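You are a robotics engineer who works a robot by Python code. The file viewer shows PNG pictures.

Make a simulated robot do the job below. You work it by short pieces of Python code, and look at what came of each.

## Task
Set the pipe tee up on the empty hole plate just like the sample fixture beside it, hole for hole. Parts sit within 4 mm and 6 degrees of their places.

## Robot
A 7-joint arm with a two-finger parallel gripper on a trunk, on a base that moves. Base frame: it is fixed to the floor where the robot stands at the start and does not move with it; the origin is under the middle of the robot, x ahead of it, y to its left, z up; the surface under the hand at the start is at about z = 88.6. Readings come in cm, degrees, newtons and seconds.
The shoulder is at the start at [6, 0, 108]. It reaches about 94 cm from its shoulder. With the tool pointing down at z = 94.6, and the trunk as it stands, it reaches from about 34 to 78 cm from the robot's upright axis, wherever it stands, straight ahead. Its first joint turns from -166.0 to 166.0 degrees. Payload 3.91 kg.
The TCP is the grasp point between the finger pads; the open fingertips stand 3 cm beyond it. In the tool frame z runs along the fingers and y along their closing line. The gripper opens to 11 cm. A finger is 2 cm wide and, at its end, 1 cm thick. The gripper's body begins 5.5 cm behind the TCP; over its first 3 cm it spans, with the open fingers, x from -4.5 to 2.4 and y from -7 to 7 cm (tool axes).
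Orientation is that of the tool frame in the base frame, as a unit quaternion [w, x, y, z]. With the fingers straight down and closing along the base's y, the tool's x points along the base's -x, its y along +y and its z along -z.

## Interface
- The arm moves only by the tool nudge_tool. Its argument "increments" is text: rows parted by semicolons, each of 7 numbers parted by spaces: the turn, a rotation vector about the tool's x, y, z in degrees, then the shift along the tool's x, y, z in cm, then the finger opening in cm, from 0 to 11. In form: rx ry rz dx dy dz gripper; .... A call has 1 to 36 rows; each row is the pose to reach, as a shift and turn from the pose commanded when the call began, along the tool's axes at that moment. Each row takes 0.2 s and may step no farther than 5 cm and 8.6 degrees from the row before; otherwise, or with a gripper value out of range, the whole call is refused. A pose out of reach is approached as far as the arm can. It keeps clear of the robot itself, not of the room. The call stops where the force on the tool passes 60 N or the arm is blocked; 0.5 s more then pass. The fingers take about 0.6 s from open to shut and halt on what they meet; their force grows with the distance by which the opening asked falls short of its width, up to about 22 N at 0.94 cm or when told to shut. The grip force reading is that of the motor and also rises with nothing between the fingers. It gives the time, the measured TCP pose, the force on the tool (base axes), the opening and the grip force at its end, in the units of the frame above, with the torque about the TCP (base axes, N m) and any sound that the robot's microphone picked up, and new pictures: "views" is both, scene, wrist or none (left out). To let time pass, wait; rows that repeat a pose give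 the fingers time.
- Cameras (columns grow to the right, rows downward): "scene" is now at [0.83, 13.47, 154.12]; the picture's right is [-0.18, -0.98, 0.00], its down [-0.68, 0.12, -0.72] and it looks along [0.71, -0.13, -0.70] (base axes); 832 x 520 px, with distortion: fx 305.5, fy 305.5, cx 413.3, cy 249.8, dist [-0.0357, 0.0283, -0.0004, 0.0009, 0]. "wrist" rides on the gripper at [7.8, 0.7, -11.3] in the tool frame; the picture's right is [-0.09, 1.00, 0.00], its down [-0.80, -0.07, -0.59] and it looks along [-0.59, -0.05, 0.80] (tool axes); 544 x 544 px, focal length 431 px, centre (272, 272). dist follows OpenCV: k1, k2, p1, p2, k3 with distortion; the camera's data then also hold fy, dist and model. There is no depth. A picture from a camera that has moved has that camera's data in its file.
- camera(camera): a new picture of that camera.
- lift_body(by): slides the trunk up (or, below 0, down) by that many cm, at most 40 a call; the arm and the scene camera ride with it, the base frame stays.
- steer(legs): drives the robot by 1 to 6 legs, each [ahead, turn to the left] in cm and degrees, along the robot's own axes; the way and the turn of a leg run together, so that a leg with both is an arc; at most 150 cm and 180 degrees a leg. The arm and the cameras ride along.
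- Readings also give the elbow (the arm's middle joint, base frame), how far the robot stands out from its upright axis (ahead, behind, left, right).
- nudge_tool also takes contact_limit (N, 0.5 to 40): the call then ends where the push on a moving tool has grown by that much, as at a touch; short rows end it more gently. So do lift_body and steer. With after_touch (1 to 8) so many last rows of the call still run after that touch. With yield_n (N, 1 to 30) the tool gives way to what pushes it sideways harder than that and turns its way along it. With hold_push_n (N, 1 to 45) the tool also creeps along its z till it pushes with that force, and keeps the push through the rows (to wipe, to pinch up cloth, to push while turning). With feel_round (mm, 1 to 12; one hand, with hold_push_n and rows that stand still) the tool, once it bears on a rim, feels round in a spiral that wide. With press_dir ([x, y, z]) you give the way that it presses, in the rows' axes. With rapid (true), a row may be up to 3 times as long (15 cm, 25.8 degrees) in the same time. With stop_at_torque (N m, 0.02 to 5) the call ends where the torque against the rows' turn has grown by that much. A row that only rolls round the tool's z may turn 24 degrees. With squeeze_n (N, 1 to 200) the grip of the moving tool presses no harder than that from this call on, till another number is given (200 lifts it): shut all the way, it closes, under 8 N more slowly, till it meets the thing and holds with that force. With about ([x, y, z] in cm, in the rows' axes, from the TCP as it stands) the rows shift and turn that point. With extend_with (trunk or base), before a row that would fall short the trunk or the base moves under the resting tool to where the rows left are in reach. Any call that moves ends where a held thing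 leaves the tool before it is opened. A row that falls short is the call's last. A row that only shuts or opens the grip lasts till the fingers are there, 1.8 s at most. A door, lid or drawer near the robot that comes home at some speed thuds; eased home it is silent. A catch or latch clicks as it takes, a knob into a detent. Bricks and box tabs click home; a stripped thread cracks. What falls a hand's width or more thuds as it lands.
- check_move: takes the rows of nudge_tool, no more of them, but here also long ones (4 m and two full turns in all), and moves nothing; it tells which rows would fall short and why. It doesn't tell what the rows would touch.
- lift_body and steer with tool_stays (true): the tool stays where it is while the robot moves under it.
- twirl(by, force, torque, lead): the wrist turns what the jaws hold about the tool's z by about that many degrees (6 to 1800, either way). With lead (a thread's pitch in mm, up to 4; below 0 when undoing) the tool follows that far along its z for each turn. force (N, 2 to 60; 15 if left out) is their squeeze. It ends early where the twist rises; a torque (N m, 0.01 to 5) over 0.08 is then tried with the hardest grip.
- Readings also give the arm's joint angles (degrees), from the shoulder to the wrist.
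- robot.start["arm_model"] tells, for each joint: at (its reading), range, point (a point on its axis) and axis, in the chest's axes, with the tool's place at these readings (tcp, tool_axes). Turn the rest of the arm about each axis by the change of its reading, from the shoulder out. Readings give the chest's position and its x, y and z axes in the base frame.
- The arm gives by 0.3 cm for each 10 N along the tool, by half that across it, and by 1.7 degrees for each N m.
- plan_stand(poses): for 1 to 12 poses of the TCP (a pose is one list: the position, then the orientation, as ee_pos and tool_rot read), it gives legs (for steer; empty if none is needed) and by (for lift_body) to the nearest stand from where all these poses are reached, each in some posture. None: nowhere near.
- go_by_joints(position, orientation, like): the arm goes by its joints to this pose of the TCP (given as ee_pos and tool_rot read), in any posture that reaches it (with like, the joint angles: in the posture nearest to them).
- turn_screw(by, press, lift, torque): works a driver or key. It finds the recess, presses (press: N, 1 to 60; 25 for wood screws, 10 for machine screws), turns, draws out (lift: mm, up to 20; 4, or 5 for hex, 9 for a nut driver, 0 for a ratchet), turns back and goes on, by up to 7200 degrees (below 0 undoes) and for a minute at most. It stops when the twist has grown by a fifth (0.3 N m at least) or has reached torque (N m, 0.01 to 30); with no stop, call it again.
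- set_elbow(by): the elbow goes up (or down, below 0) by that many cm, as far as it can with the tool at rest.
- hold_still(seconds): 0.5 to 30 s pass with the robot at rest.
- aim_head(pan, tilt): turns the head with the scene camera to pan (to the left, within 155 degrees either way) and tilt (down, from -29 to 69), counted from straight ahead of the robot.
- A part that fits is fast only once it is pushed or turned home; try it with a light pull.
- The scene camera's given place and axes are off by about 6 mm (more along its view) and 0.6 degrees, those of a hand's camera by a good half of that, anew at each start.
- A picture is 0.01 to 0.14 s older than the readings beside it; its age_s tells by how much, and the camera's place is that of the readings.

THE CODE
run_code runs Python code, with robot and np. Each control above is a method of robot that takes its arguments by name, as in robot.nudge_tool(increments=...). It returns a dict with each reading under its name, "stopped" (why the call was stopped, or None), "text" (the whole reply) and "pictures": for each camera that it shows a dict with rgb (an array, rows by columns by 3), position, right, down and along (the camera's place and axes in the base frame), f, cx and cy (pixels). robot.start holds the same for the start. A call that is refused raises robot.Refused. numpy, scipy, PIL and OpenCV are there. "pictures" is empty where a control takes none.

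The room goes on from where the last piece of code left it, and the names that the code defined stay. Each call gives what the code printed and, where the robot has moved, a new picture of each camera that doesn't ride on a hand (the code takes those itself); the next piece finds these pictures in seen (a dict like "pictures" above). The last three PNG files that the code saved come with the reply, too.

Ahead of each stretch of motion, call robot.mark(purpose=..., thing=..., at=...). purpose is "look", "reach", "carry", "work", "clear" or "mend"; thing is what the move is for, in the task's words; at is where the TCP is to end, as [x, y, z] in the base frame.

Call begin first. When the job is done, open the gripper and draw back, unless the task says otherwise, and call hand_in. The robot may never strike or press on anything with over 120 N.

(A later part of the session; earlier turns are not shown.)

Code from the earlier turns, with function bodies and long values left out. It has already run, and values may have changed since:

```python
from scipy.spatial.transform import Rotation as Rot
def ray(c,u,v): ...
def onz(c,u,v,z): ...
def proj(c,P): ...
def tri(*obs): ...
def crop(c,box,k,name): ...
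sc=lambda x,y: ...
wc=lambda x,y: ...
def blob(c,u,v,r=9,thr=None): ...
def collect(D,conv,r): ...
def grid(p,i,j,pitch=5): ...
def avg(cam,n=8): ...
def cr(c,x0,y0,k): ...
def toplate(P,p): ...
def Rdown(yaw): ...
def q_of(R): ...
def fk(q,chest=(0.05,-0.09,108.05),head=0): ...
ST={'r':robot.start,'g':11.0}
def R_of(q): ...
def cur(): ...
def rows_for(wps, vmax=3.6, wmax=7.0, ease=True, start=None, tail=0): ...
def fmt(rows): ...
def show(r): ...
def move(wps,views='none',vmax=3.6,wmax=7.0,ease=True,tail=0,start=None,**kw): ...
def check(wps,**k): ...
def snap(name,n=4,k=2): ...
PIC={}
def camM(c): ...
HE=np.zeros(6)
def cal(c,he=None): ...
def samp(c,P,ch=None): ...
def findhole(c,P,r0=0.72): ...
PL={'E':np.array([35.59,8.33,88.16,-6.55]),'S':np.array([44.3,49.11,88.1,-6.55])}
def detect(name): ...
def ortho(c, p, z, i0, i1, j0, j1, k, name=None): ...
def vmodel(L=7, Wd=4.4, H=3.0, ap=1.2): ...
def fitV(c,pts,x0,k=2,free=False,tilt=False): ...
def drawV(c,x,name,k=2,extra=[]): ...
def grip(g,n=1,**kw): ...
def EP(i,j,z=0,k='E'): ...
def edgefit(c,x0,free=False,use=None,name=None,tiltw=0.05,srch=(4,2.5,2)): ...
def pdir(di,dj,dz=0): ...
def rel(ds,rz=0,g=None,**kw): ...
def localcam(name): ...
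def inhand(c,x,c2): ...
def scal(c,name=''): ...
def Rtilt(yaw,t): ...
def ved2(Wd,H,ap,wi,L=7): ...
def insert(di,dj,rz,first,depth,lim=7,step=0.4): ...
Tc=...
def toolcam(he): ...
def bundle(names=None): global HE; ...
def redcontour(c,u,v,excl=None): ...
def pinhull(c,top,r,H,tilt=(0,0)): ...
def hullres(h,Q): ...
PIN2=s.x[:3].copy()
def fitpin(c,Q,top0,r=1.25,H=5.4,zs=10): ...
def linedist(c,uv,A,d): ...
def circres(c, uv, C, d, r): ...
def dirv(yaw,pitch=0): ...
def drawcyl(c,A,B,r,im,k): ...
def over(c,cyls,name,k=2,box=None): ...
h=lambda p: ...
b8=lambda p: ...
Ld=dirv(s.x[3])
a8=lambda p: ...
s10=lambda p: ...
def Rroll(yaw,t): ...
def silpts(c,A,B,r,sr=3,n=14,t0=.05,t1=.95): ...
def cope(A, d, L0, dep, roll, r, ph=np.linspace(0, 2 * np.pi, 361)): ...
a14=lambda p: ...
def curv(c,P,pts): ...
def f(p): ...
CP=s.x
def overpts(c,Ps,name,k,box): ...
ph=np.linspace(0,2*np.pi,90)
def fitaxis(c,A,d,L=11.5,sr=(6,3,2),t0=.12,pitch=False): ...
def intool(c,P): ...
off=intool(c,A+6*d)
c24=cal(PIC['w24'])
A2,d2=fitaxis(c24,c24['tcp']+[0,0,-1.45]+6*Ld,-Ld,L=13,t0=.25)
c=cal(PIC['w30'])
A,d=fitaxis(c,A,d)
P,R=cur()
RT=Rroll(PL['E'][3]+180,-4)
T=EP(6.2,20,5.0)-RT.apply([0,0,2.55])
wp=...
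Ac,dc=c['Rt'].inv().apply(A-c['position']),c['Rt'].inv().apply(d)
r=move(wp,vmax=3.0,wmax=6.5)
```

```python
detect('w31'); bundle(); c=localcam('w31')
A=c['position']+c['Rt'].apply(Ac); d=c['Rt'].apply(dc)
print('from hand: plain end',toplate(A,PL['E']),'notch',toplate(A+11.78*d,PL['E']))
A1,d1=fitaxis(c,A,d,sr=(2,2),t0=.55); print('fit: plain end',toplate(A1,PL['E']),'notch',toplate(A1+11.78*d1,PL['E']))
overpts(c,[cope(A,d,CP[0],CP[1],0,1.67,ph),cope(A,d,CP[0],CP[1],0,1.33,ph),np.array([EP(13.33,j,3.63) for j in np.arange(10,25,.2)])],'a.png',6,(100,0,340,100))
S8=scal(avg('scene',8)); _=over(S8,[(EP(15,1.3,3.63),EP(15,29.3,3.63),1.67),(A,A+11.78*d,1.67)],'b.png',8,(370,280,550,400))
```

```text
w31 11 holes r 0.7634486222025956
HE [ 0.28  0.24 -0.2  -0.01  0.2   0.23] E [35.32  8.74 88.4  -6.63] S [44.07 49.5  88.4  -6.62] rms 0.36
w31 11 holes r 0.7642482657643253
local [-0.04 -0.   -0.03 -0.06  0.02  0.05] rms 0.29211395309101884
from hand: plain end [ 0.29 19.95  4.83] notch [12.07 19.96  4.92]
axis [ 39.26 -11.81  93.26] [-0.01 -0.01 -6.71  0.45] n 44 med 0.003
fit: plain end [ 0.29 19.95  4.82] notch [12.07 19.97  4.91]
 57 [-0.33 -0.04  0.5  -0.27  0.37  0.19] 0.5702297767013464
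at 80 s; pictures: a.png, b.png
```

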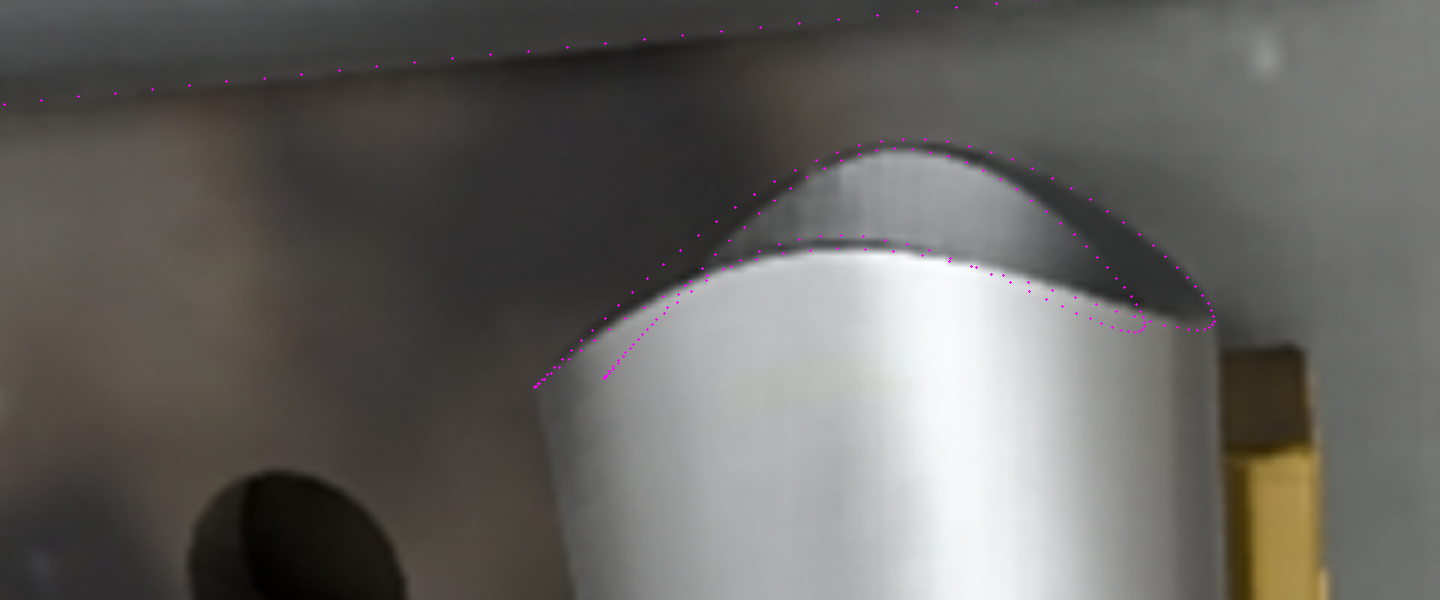

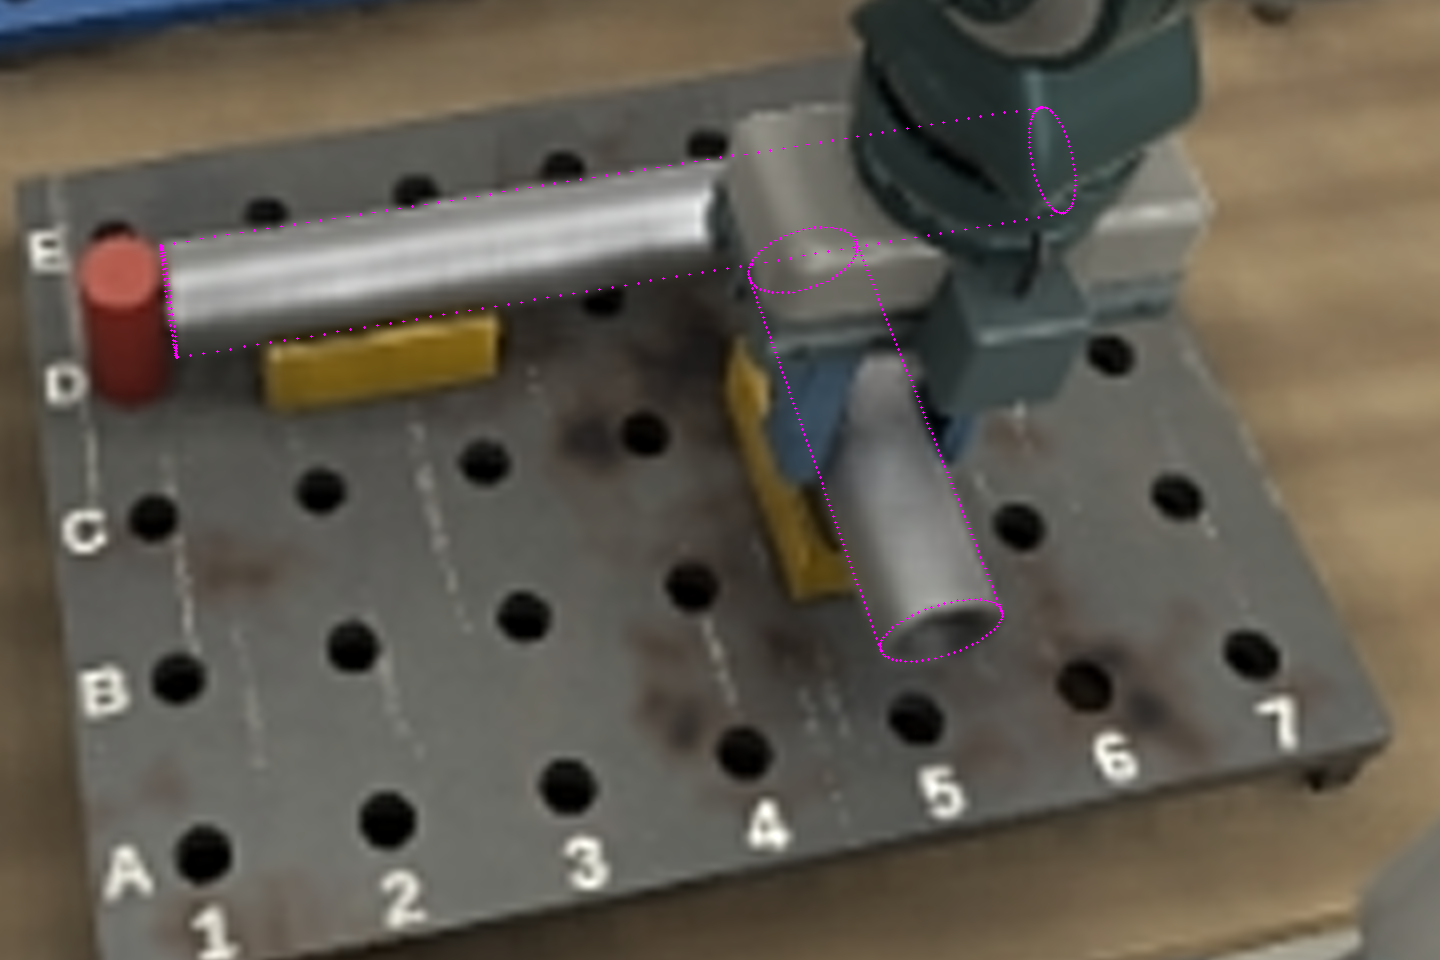

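```python
P,R=cur(); R2=Rot.from_rotvec(np.radians(.4)*np.cross(d,[0,0,-1]))*R; print((R2*R.inv()).apply(d))
rv=np.array((R.inv()*R2).as_rotvec(degrees=True))
seq=[(.1,.02,-.45),(.25,.04,-.9),(.5,.04,-1.0),(.8,.04,-1.02),(1.05,.04,-1.04),(1.2,.04,-1.08),(1.2,.04,-1.2),(1.2,.04,-1.32),(1.2,.04,-1.42)]
rows=[list(rv*min(1,(k+1)/2))+list(R.inv().apply(pdir(*q)))+[0] for k,q in enumerate(seq)]
robot.mark(purpose='carry',thing='short pipe (branch) against the long pipe',at=list(P+pdir(1.2,.04,-1.2)))
r=robot.nudge_tool(increments=fmt(rows),views='none',contact_limit=4); ST['r']=r; show(r)
snap('w32'); c=localcam('w32')
A=c['position']+c['Rt'].apply(Ac); d=c['Rt'].apply(dc)
print('from hand: plain end',toplate(A,PL['E']),'notch',toplate(A+11.78*d,PL['E']))
overpts(c,[cope(A,d,CP[0],CP[1],0,1.67,ph),cope(A,d,CP[0],CP[1],0,1.33,ph),np.array([EP(13.33,j,3.63) for j in np.arange(10,25,.2)])],'a.png',6,(100,0,340,100))
```

```text
[ 0.99 -0.12  0.  ]
{'stopped': "stopped in row 7: the force on the tool changed by as much as was asked; the commanded pose now lies on the row's line, as far along as the tool got", 'clock': 81.5, 'ee_pos': [40.29, -12.04, 94.81], 'force': [0.0, -0.4, -3.6], 'moment': [-0.01, -0.01, 0.04], 'grip_width': 3.32, 'finger_force': 21.8, 'joint angles': [84.0, 29.3, 75.4, 143.2, -42.5, 37.8, -154.1], 'chest position': [7.4, -0.56, 107.99]} rpy [ -3.89  -0.23 173.36]
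w32 9 holes r 0.7660225455655172
local [ 0.07  0.08 -0.05  0.05  0.05  0.01] rms 0.3023066544520071
from hand: plain end [ 1.37 19.91  3.89] notch [13.15 19.93  3.85]
at 82 s; pictures: scene, w32.png, a.png
```

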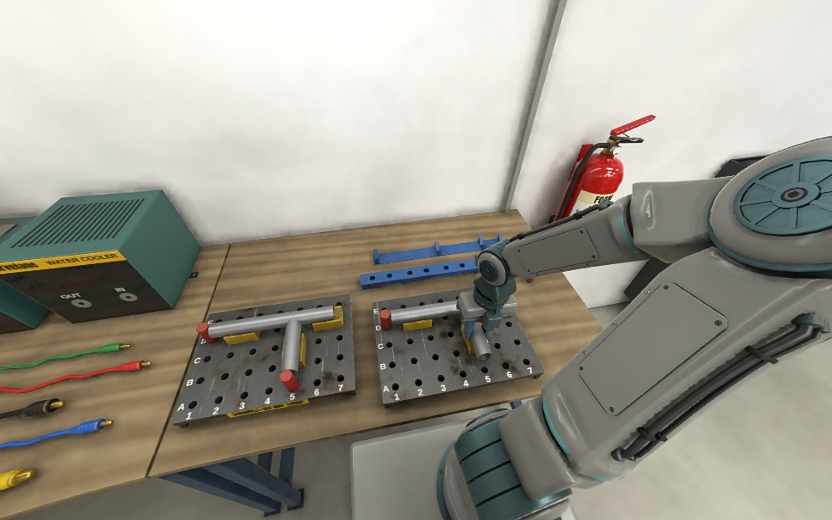

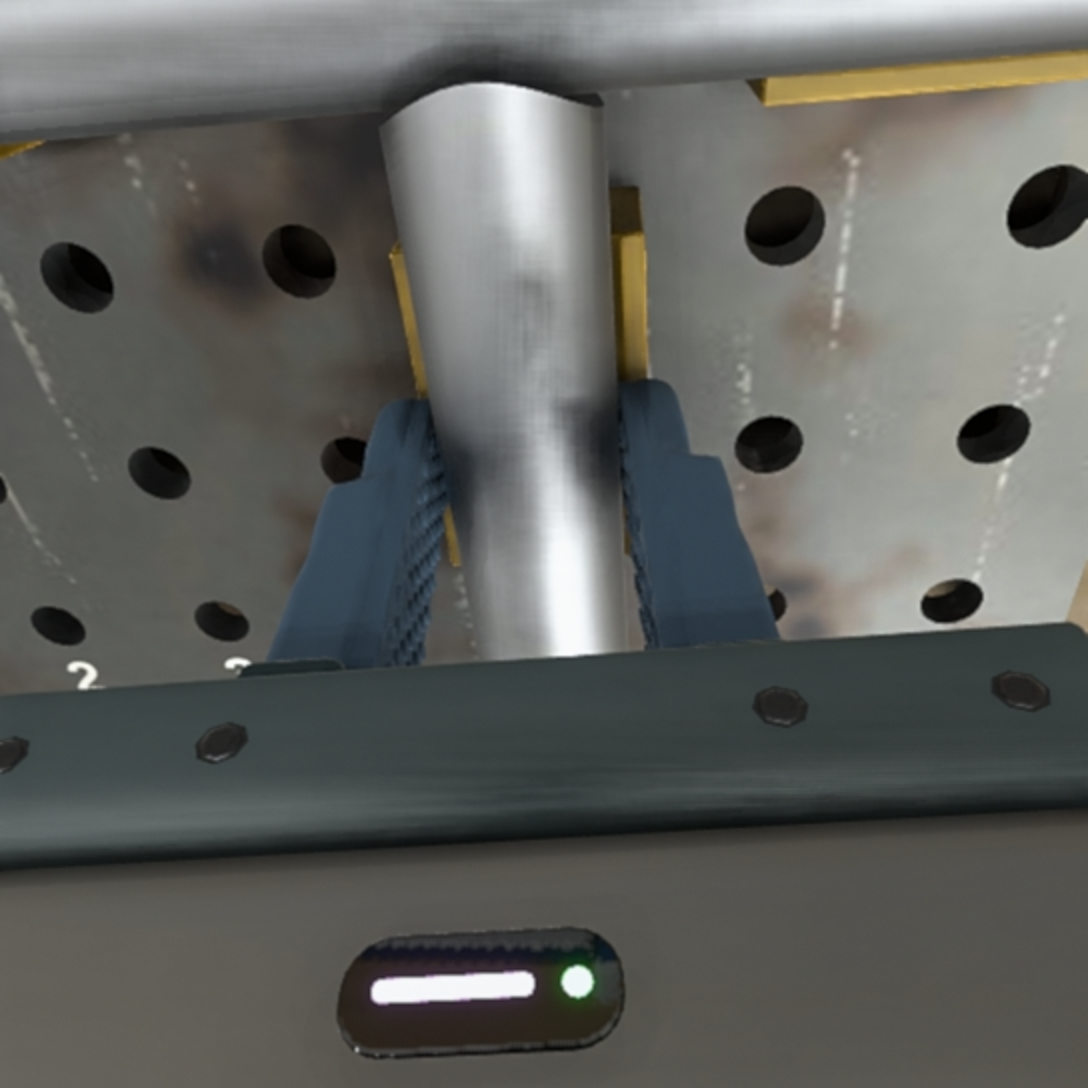

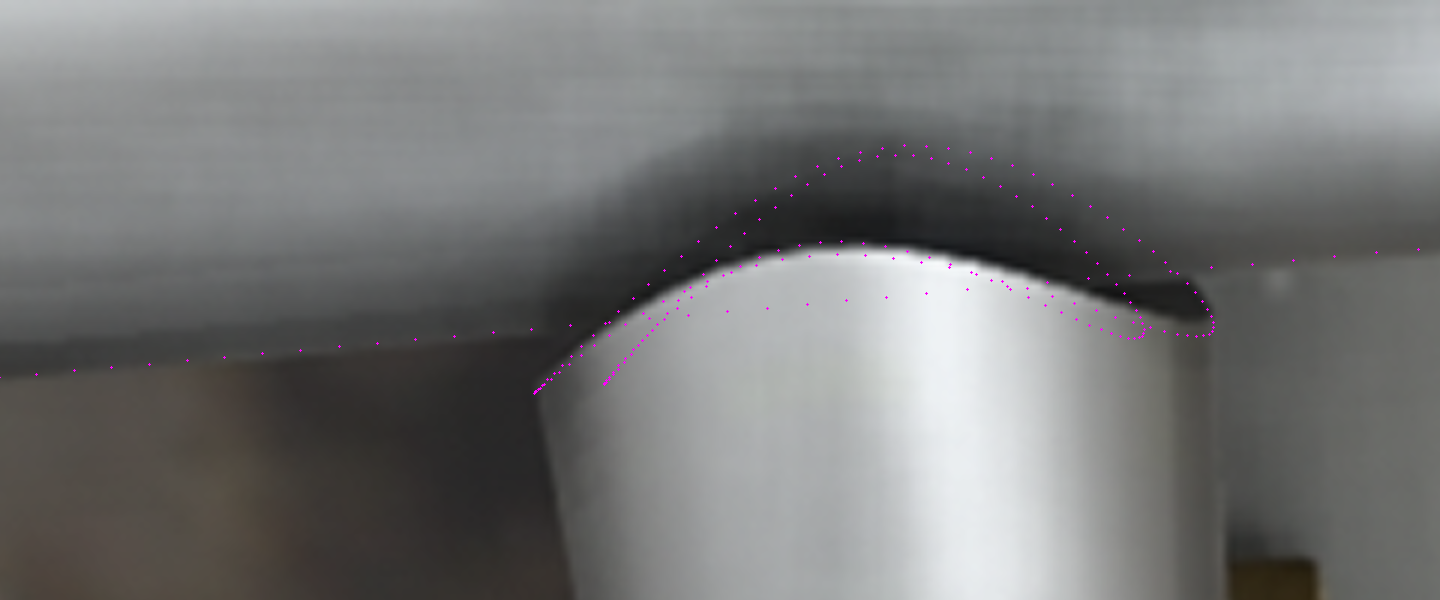

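```python
P,R=cur()
seq=[(0,.06,-.12),(.02,.07,-.22),(.07,.07,-.3),(.1,.07,-.36)]
rows=[[0,0,0]+list(R.inv().apply(pdir(*q)))+[0] for q in seq]
r=robot.nudge_tool(increments=fmt(rows),views='none',contact_limit=4); ST['r']=r; show(r)
snap('w33'); c=localcam('w33')
A=c['position']+c['Rt'].apply(Ac); d=c['Rt'].apply(dc)
print('from hand: plain end',toplate(A,PL['E']),'notch',toplate(A+11.78*d,PL['E']))
overpts(c,[cope(A,d,CP[0],CP[1],0,1.67,ph),cope(A,d,CP[0],CP[1],0,1.33,ph),np.array([EP(13.33,j,3.63) for j in np.arange(10,25,.2)])],'a.png',6,(100,0,340,100))
```

```text
{'stopped': "stopped in row 3: the force on the tool changed by as much as was asked; the commanded pose now lies on the row's line, as far along as the tool got", 'clock': 82.6, 'ee_pos': [40.27, -12.21, 94.63], 'force': [0.8, -0.8, -2.4], 'moment': [-0.01, 0.01, -0.01], 'grip_width': 3.32, 'finger_force': 21.7, 'joint angles': [84.0, 29.5, 75.3, 143.0, -42.6, 37.9, -154.1], 'chest position': [7.4, -0.56, 107.99]} rpy [ -4.    -0.24 173.24]
w33 9 holes r 0.76201533784969
local [ 0.14 -0.14 -0.1   0.02  0.02  0.02] rms 0.40333589438015827
from hand: plain end [ 1.43 20.02  3.86] notch [13.21 20.04  3.84]
at 83 s; pictures: scene, w33.png, a.png
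```

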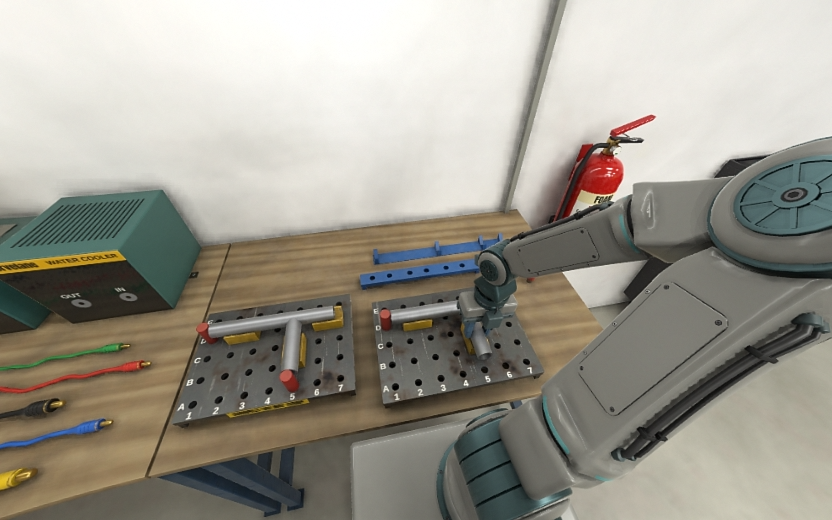

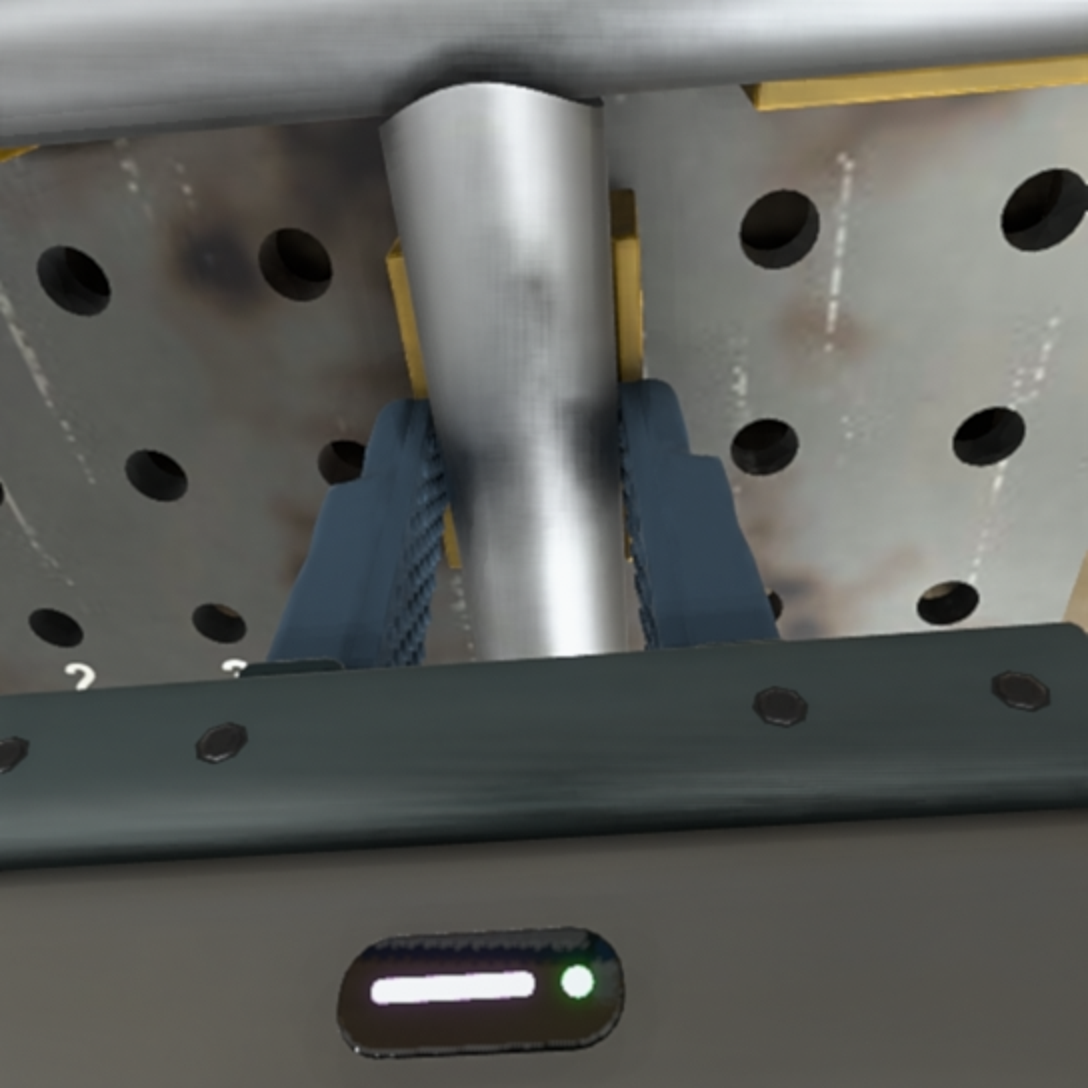

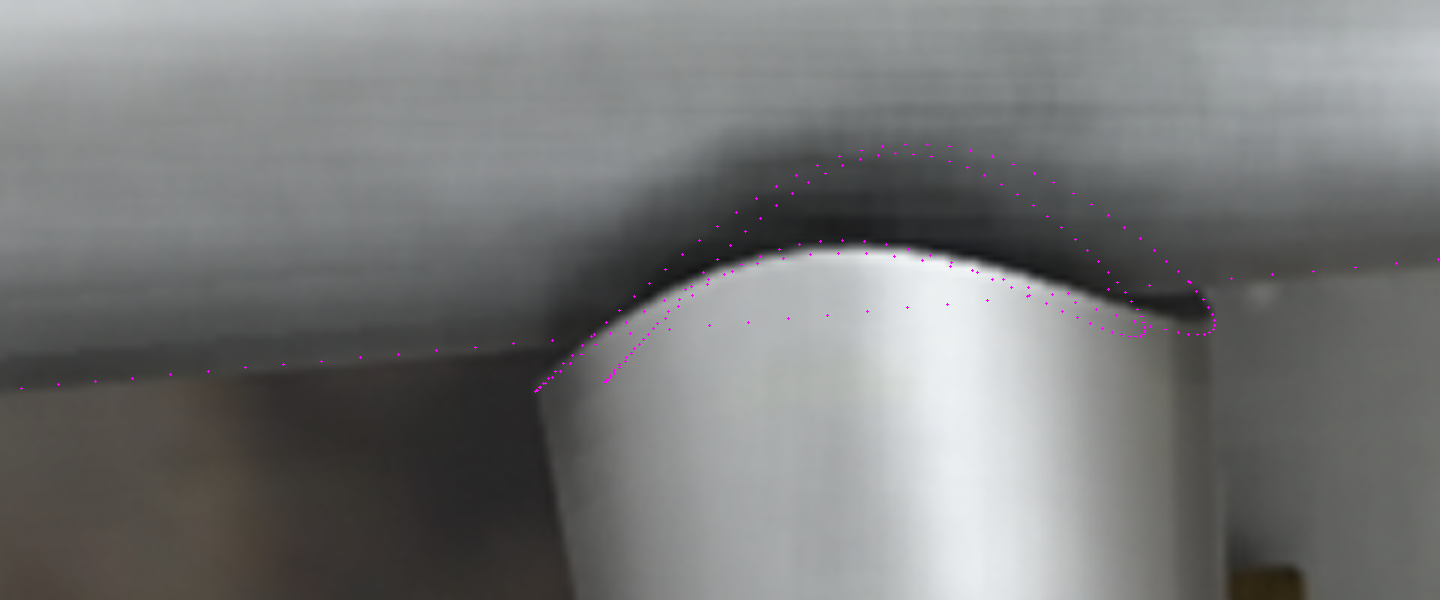

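```python
P,R=cur()
robot.mark(purpose='clear',thing='short pipe (branch)',at=list(P))
r=grip(4.6)
snap('w34'); c=localcam('w34')
A1,d1=fitaxis(c,A-[0,0,.15],d,sr=(4,2),t0=.55); print('fit: plain end',toplate(A1,PL['E']),'notch',toplate(A1+11.78*d1,PL['E']))
A0=EP(1.43,20,3.63)
overpts(c,[cope(A0,pdir(1,0),CP[0],CP[1],0,1.67,ph),np.array([EP(13.33,j,3.63) for j in np.arange(10,25,.2)])],'a.png',6,(100,0,340,100))
```

```text
{'stopped': None, 'clock': 83.4, 'ee_pos': [40.12, -12.2, 94.72], 'force': [0.3, 0.0, -1.4], 'moment': [0.03, -0.03, 0.01], 'grip_width': 4.62, 'finger_force': 0.1, 'joint angles': [84.1, 29.4, 75.3, 143.2, -42.7, 37.8, -154.1], 'chest position': [7.38, -0.56, 107.99]} rpy [ -4.    -0.24 173.24]
w34 8 holes r 0.7664545373730678
local [ 0.09 -0.09 -0.02  0.08  0.03 -0.  ] rms 0.2926500182963526
axis [ 40.38 -12.    92.1 ] [ 0.02 -0.   -6.71 -0.12] n 48 med 0.003
fit: plain end [ 1.43 20.    3.71] notch [13.21 20.02  3.69]
at 83 s; pictures: scene, w34.png, a.png
```

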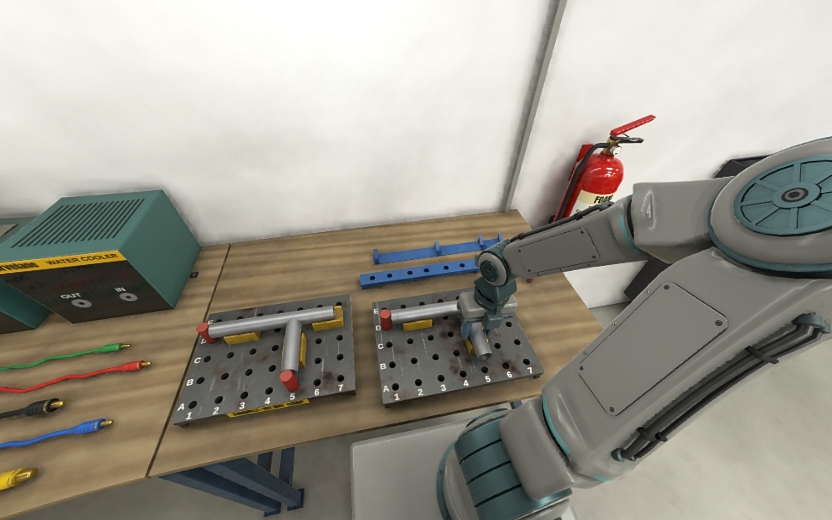

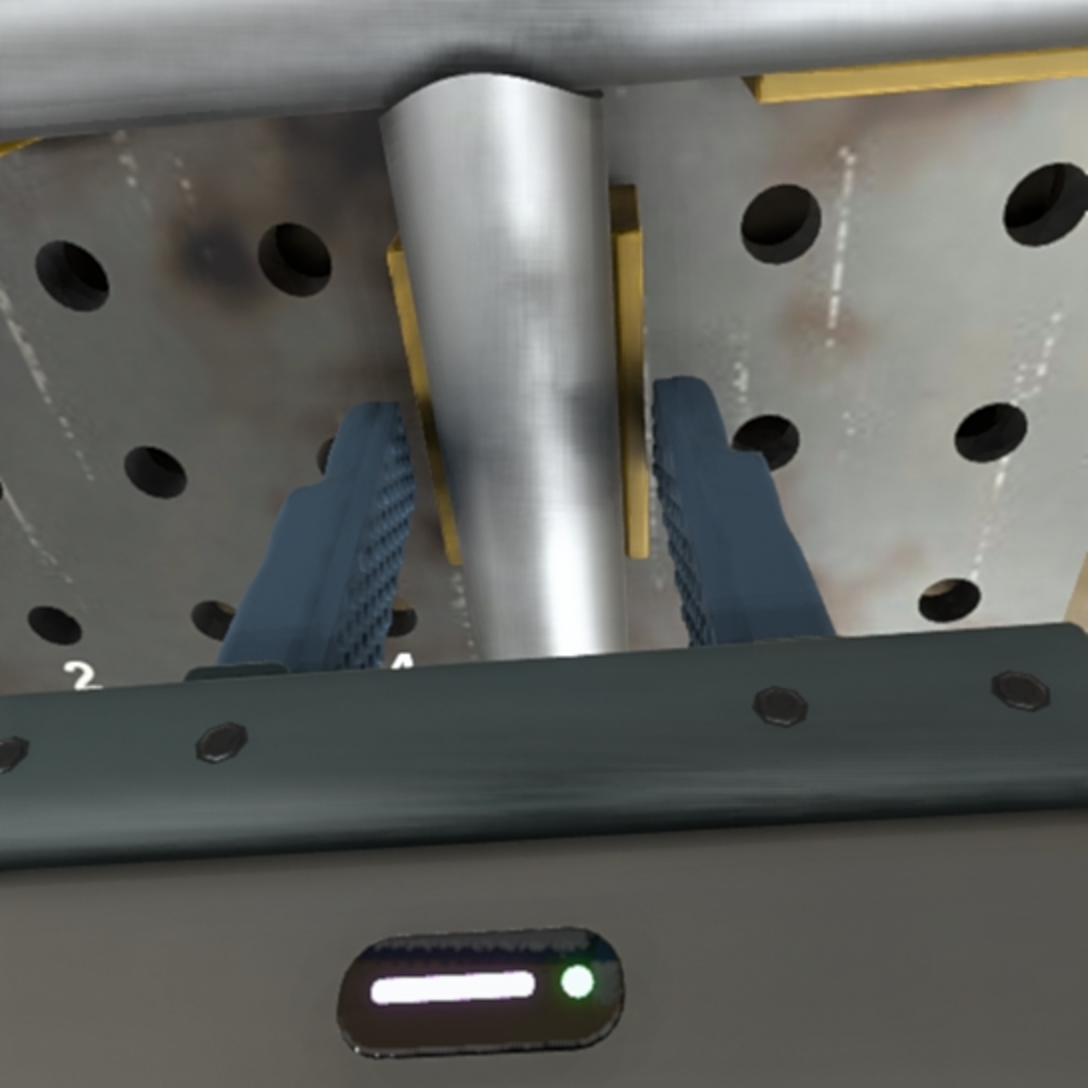

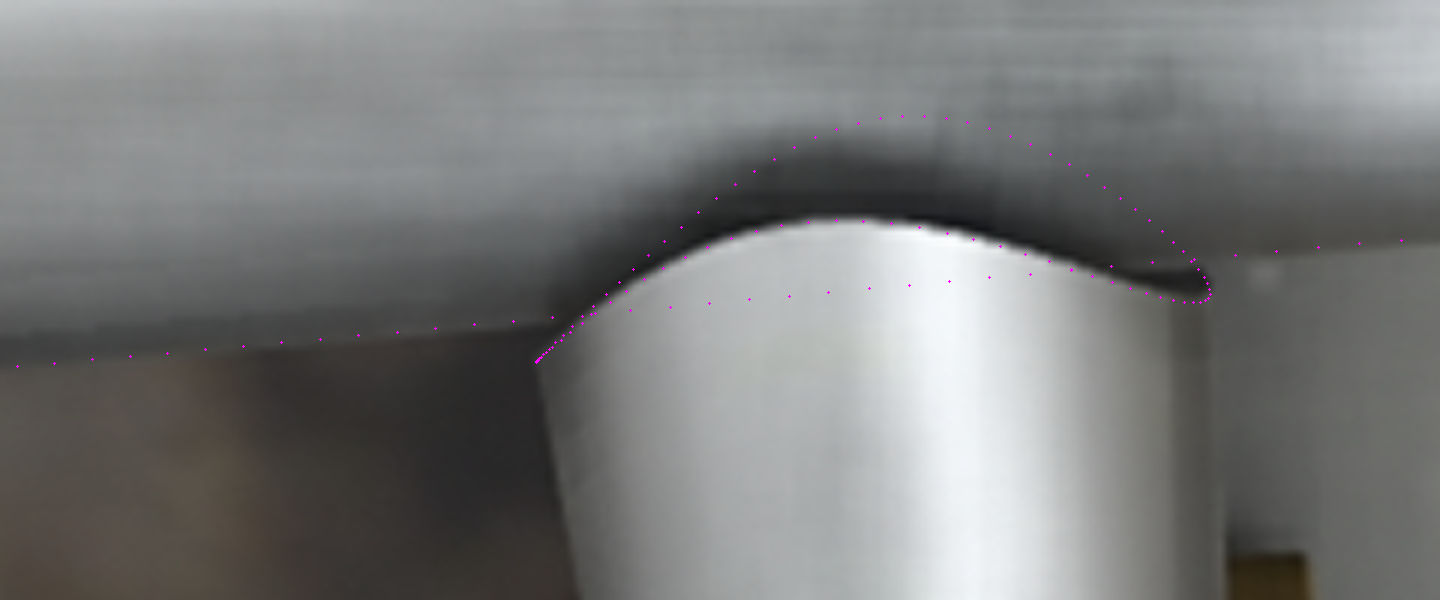

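```python
P,R=cur(); RG=Rdown(85); pre=np.r_[PIN2[:2],97.0]
wp=[(P+[0,-.3,4.2],R,4.8),([46,-23,101],Rdown(135),5),(pre+[-1,1.5,2.5],Rdown(92),5.2),(pre,RG,5.2)]
check(wp)
robot.mark(purpose='reach',thing='second stop pin',at=list(pre))
r=move(wp)
snap('w35'); c=cal(PIC['w35']); u=proj(c,PIN2)[0]
x=fitpin(c,redcontour(c,*u),np.r_[PIN2[:2],92.15],zs=.01); print(x,intool(c,x[:3]))
```

```text
every row is in reach
{'stopped': None, 'clock': 87.1, 'ee_pos': [54.69, -37.19, 96.96], 'force': [-0.5, 0.2, -0.2], 'moment': [-0.02, 0.02, -0.03], 'grip_width': 5.11, 'finger_force': 0.0, 'joint angles': [64.5, 44.0, 45.1, 93.2, -36.0, 58.1, -99.5], 'chest position': [7.38, -0.55, 108.01]} rpy [ 0.15  0.33 85.22]
pin [24.49 43.32  3.75] [1.24 5.37] rms 0.58 tool [-0.11  0.03  4.81]
[ 54.64 -37.12  92.15   1.24   5.37] [-0.01  0.11  4.94]
at 87 s; pictures: scene, w35.png
```

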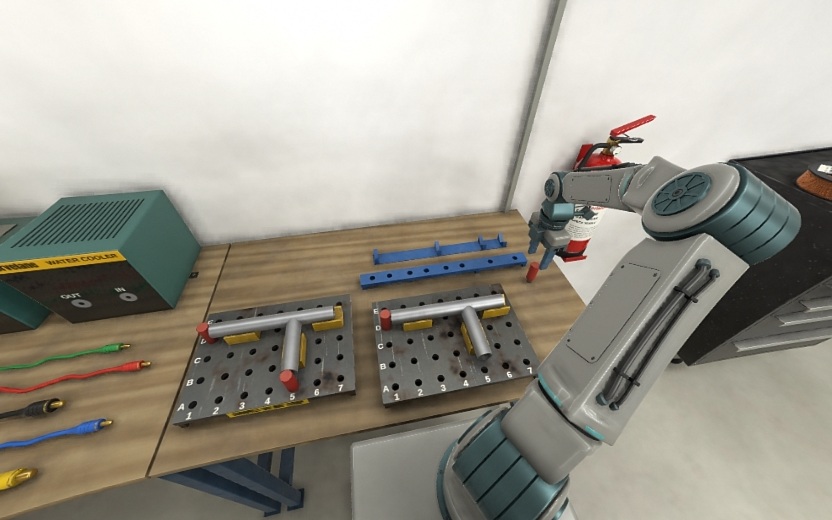

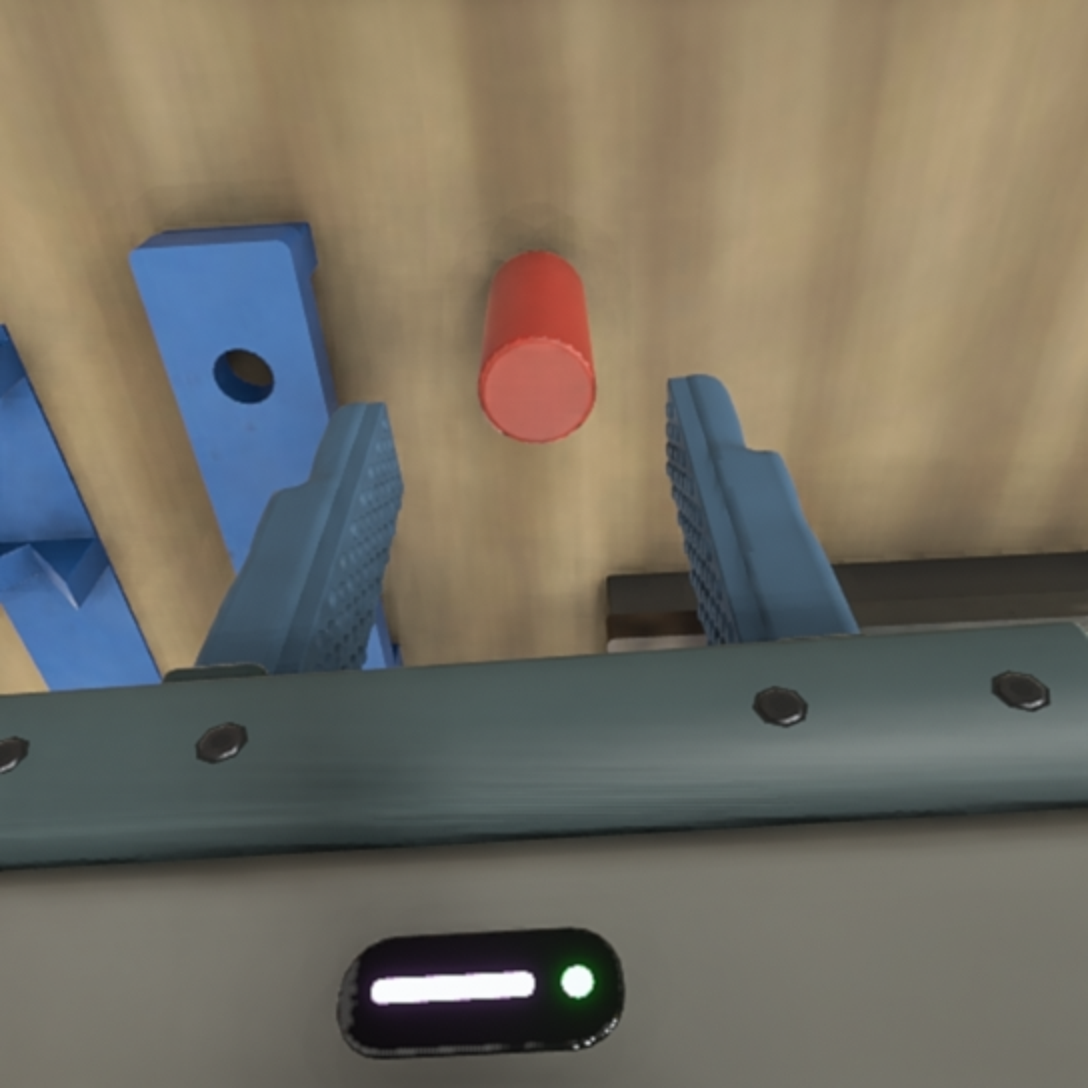

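```python
P,R=cur(); G=P+R.apply([-0.01,0.11,4.94]); RG=Rdown(85.2)
robot.mark(purpose='reach',thing='second stop pin',at=list(G))
r=move([(G,RG,4.2)],vmax=1.7)
if not r['stopped']: r=grip(0)
snap('w36')
if 2.2<r['grip_width']<2.7:
    P,R=cur()
    robot.mark(purpose='carry',thing='stop pin to hole A5',at=list(EP(0,20,9)))
    r=move([(P+[0,0,4],R,0),(P+[-1,1,9.5],Rdown(72),0)],vmax=3)
    r=robot.steer(legs=[[-7.5,0]]); ST['r']=r; show(r)
    RT=Rdown(PL['E'][3]); T=EP(-.55,20,9.0)
    wp=[([39,-24,102],Rdown(30),0),(T+pdir(-.1,1.0,3.2),Rdown(-4),0),(T,RT,0)]
    check(wp)
```

```text
{'stopped': None, 'clock': 88.5, 'ee_pos': [54.67, -37.18, 92.08], 'force': [0.0, -0.5, 0.0], 'moment': [-0.02, 0.0, 0.02], 'grip_width': 4.22, 'finger_force': 0.0, 'joint angles': [63.5, 48.2, 43.2, 94.7, -39.5, 53.5, -97.2], 'chest position': [7.43, -0.37, 107.87]} rpy [ 0.16  0.01 85.22]
{'stopped': None, 'clock': 89.1, 'ee_pos': [54.68, -37.19, 92.08], 'force': [0.2, 0.3, 0.6], 'moment': [0.01, 0.0, -0.02], 'grip_width': 2.4, 'finger_force': 21.9, 'joint angles': [63.5, 48.2, 43.2, 94.7, -39.5, 53.5, -97.2], 'chest position': [7.43, -0.38, 107.87]} rpy [ 0.08  0.08 85.22]
{'stopped': None, 'clock': 90.8, 'ee_pos': [53.71, -36.1, 101.61], 'force': [-0.1, -0.1, -2.5], 'moment': [0.03, 0.0, 0.01], 'grip_width': 2.4, 'finger_force': 22.0, 'joint angles': [65.9, 37.8, 45.5, 94.2, -29.8, 60.7, -90.1], 'chest position': [7.44, -0.38, 107.87]} rpy [-0.2  -0.28 71.93]
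{'stopped': None, 'clock': 92.4, 'ee_pos': [46.24, -35.37, 101.57], 'force': [-1.0, -0.4, -2.8], 'moment': [0.01, -0.04, 0.03], 'grip_width': 2.4, 'finger_force': 22.0, 'joint angles': [65.9, 37.8, 45.5, 94.2, -29.8, 60.7, -90.2], 'chest position': [0.04, 0.17, 107.83]} rpy [-0.23 -0.12 72.02]
every row is in reach
at 92 s; pictures: scene, w36.png
```

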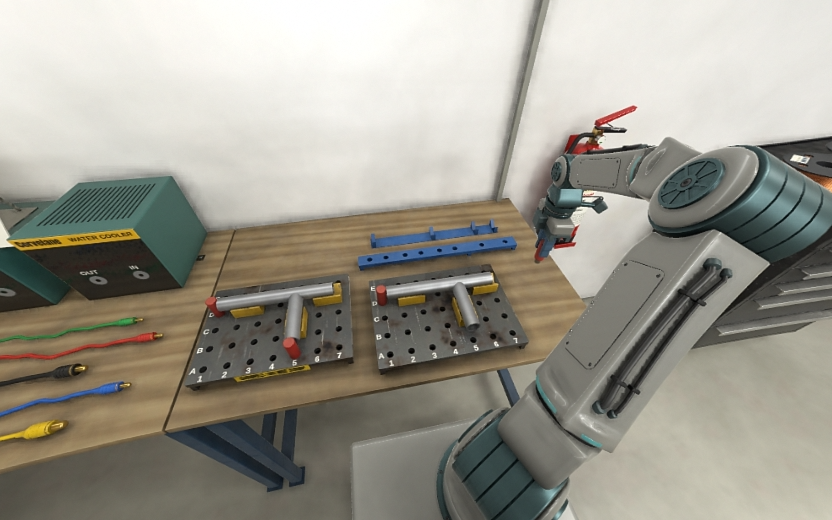

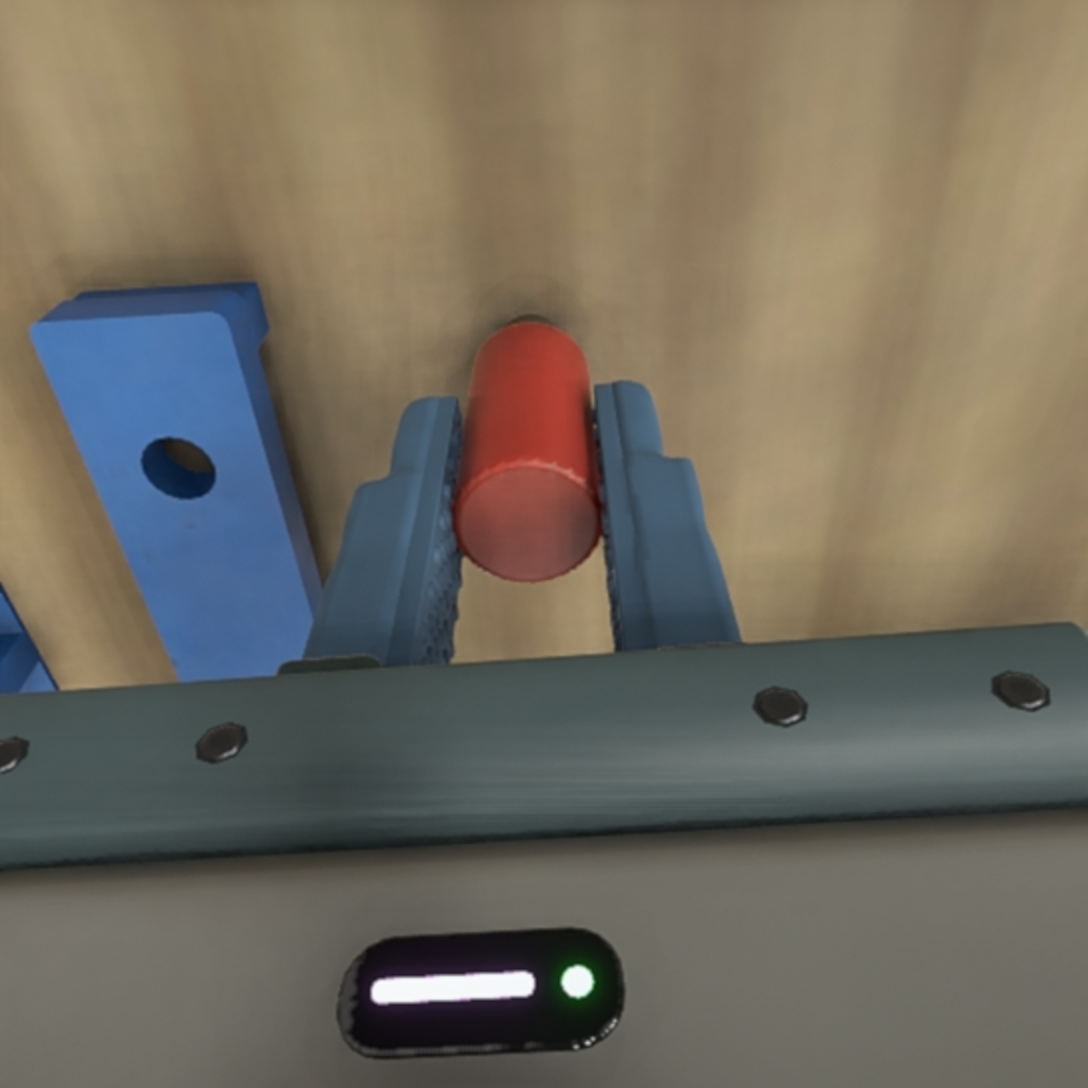

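```python
robot.mark(purpose='carry',thing='stop pin to hole A5',at=list(T))
r=move(wp,vmax=3.2)
snap('w37'); detect('w37'); c=localcam('w37')
x=fitpin(c,redcontour(c,265,220),c['tcp']); print(intool(c,x[:3]))
A0=EP(1.43,20,3.63)
overpts(c,[cope(A0,pdir(1,0),0,0,0,1.67,ph),cope(EP(0,20,0),pdir(1,0),0,0,0,0.01,ph)],'a.png',4,(150,100,400,350))
```

```text
{'stopped': None, 'clock': 95.6, 'ee_pos': [32.42, -11.13, 97.52], 'force': [0.6, -0.6, -1.7], 'moment': [-0.01, 0.02, 0.02], 'grip_width': 2.4, 'finger_force': 22.4, 'joint angles': [56.7, 5.7, 42.6, 143.3, -7.1, 32.7, -8.2], 'chest position': [0.04, 0.21, 107.83]} rpy [-0.11 -0.12 -6.77]
w37 10 holes r 0.7629183987990433
w37 10 holes r 0.7629183987990433
local [ 0.05  0.05 -0.03  0.01  0.02  0.02] rms 0.2250764588151702
pin [-0.51 20.03  8.95] [1.25 5.45] rms 0.7 tool [-0.07  0.04  0.17]
[ 0.01 -0.04  0.13]
at 96 s; pictures: scene, w37.png, a.png
```

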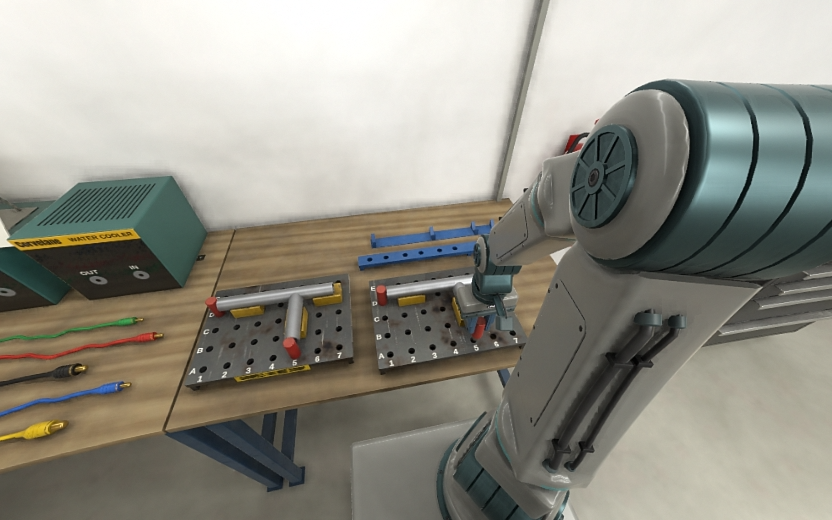

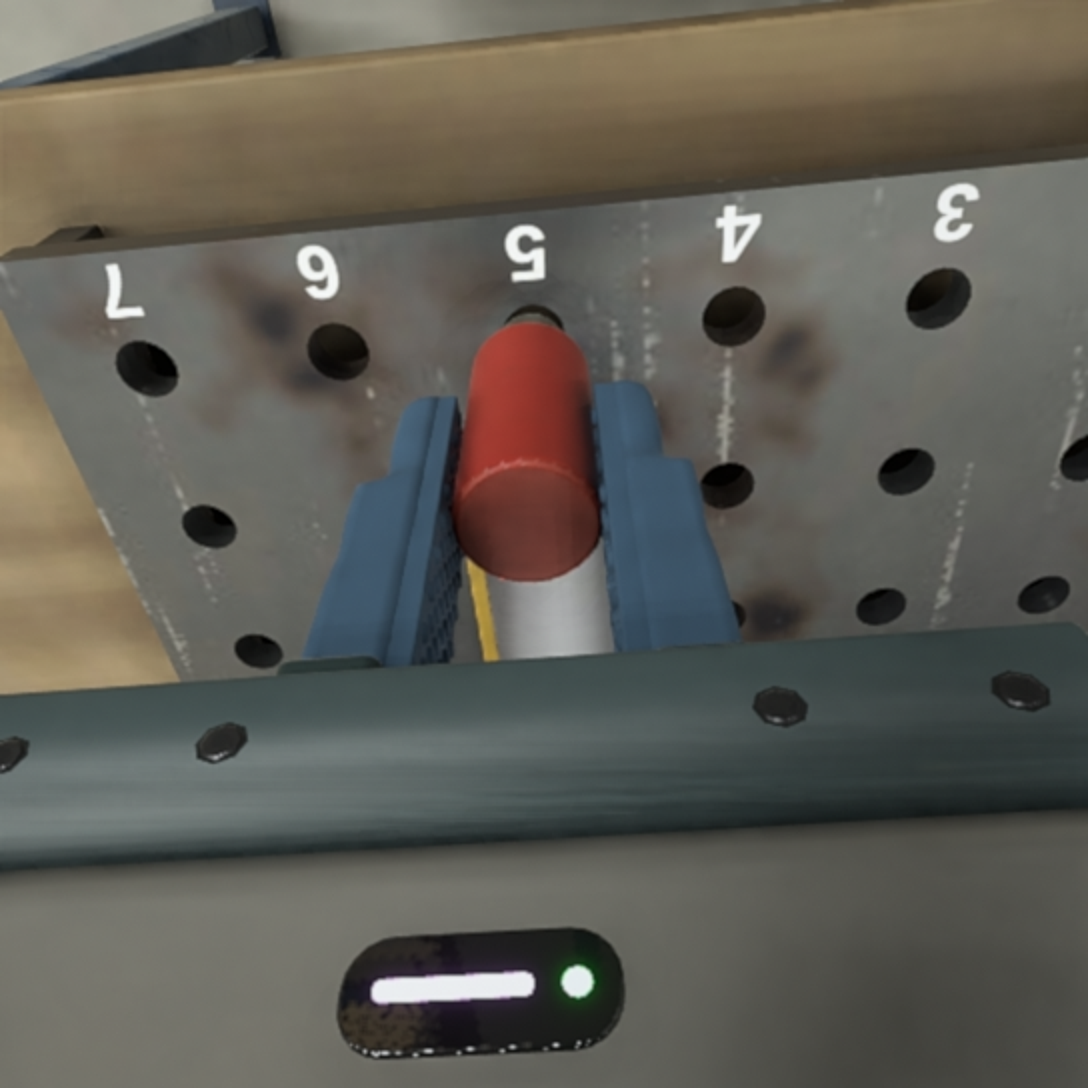

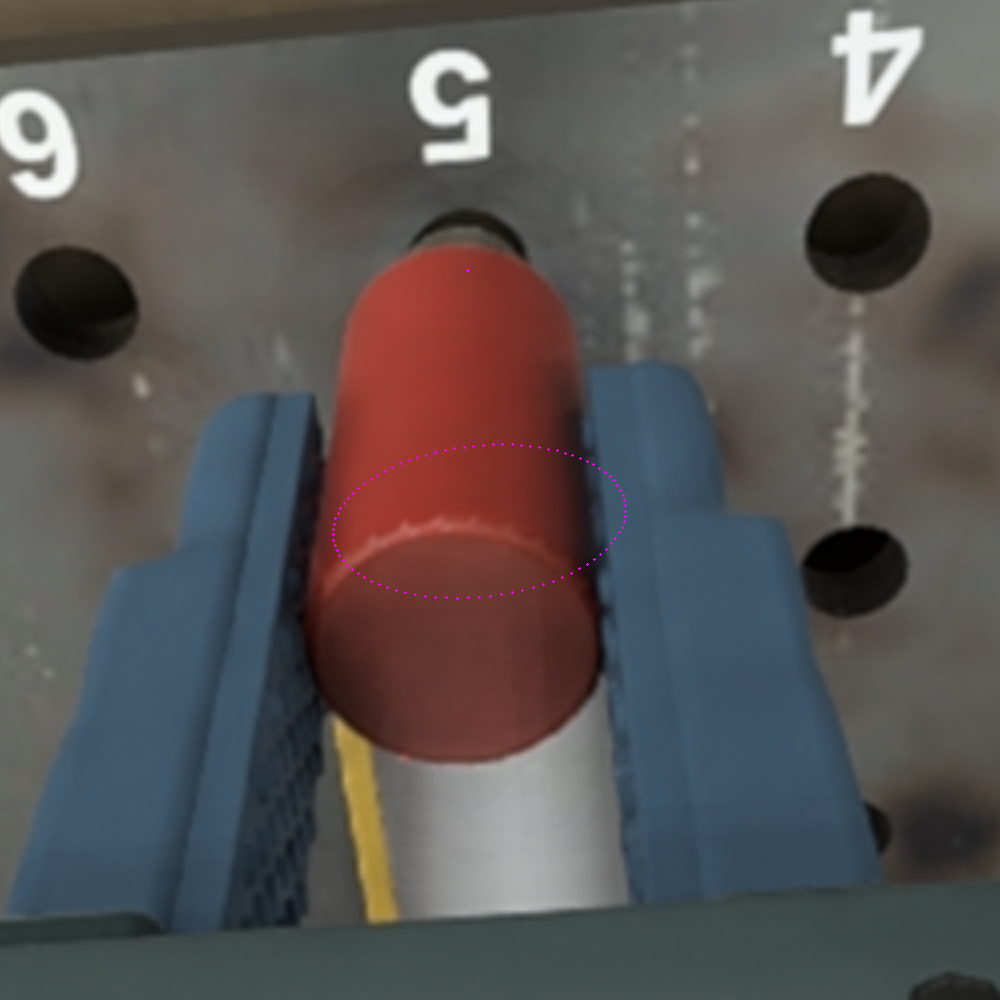

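```python
robot.mark(purpose='carry',thing='stop pin into hole A5',at=list(EP(0,20,5.45)))
r=insert(.52,-.03,0,.5,3.95,lim=6,step=.45)
snap('w38'); c=localcam('w38'); x=fitpin(c,redcontour(c,265,220),c['tcp'])
```

```text
{'stopped': "stopped in row 10: the force on the tool changed by as much as was asked; the commanded pose now lies on the row's line, as far along as the tool got", 'clock': 98.3, 'ee_pos': [33.07, -11.32, 93.9], 'force': [-0.8, 0.3, -1.7], 'moment': [-0.01, -0.01, 0.04], 'grip_width': 2.4, 'finger_force': 22.4, 'joint angles': [52.3, 13.9, 39.8, 144.1, -19.8, 26.5, 4.6], 'chest position': [0.04, 0.18, 107.88]} rpy [ 0.01 -0.11 -6.77]
sank 3.6199999999999903
w38 7 holes r 0.7690288796453687
local [ 0.    0.14 -0.03 -0.02 -0.03  0.04] rms 0.26132885507179876
pin [ 0.02 20.08  5.43] [1.25 5.4 ] rms 0.57 tool [0.07 0.11 0.08]
at 98 s; pictures: scene, w38.png
```

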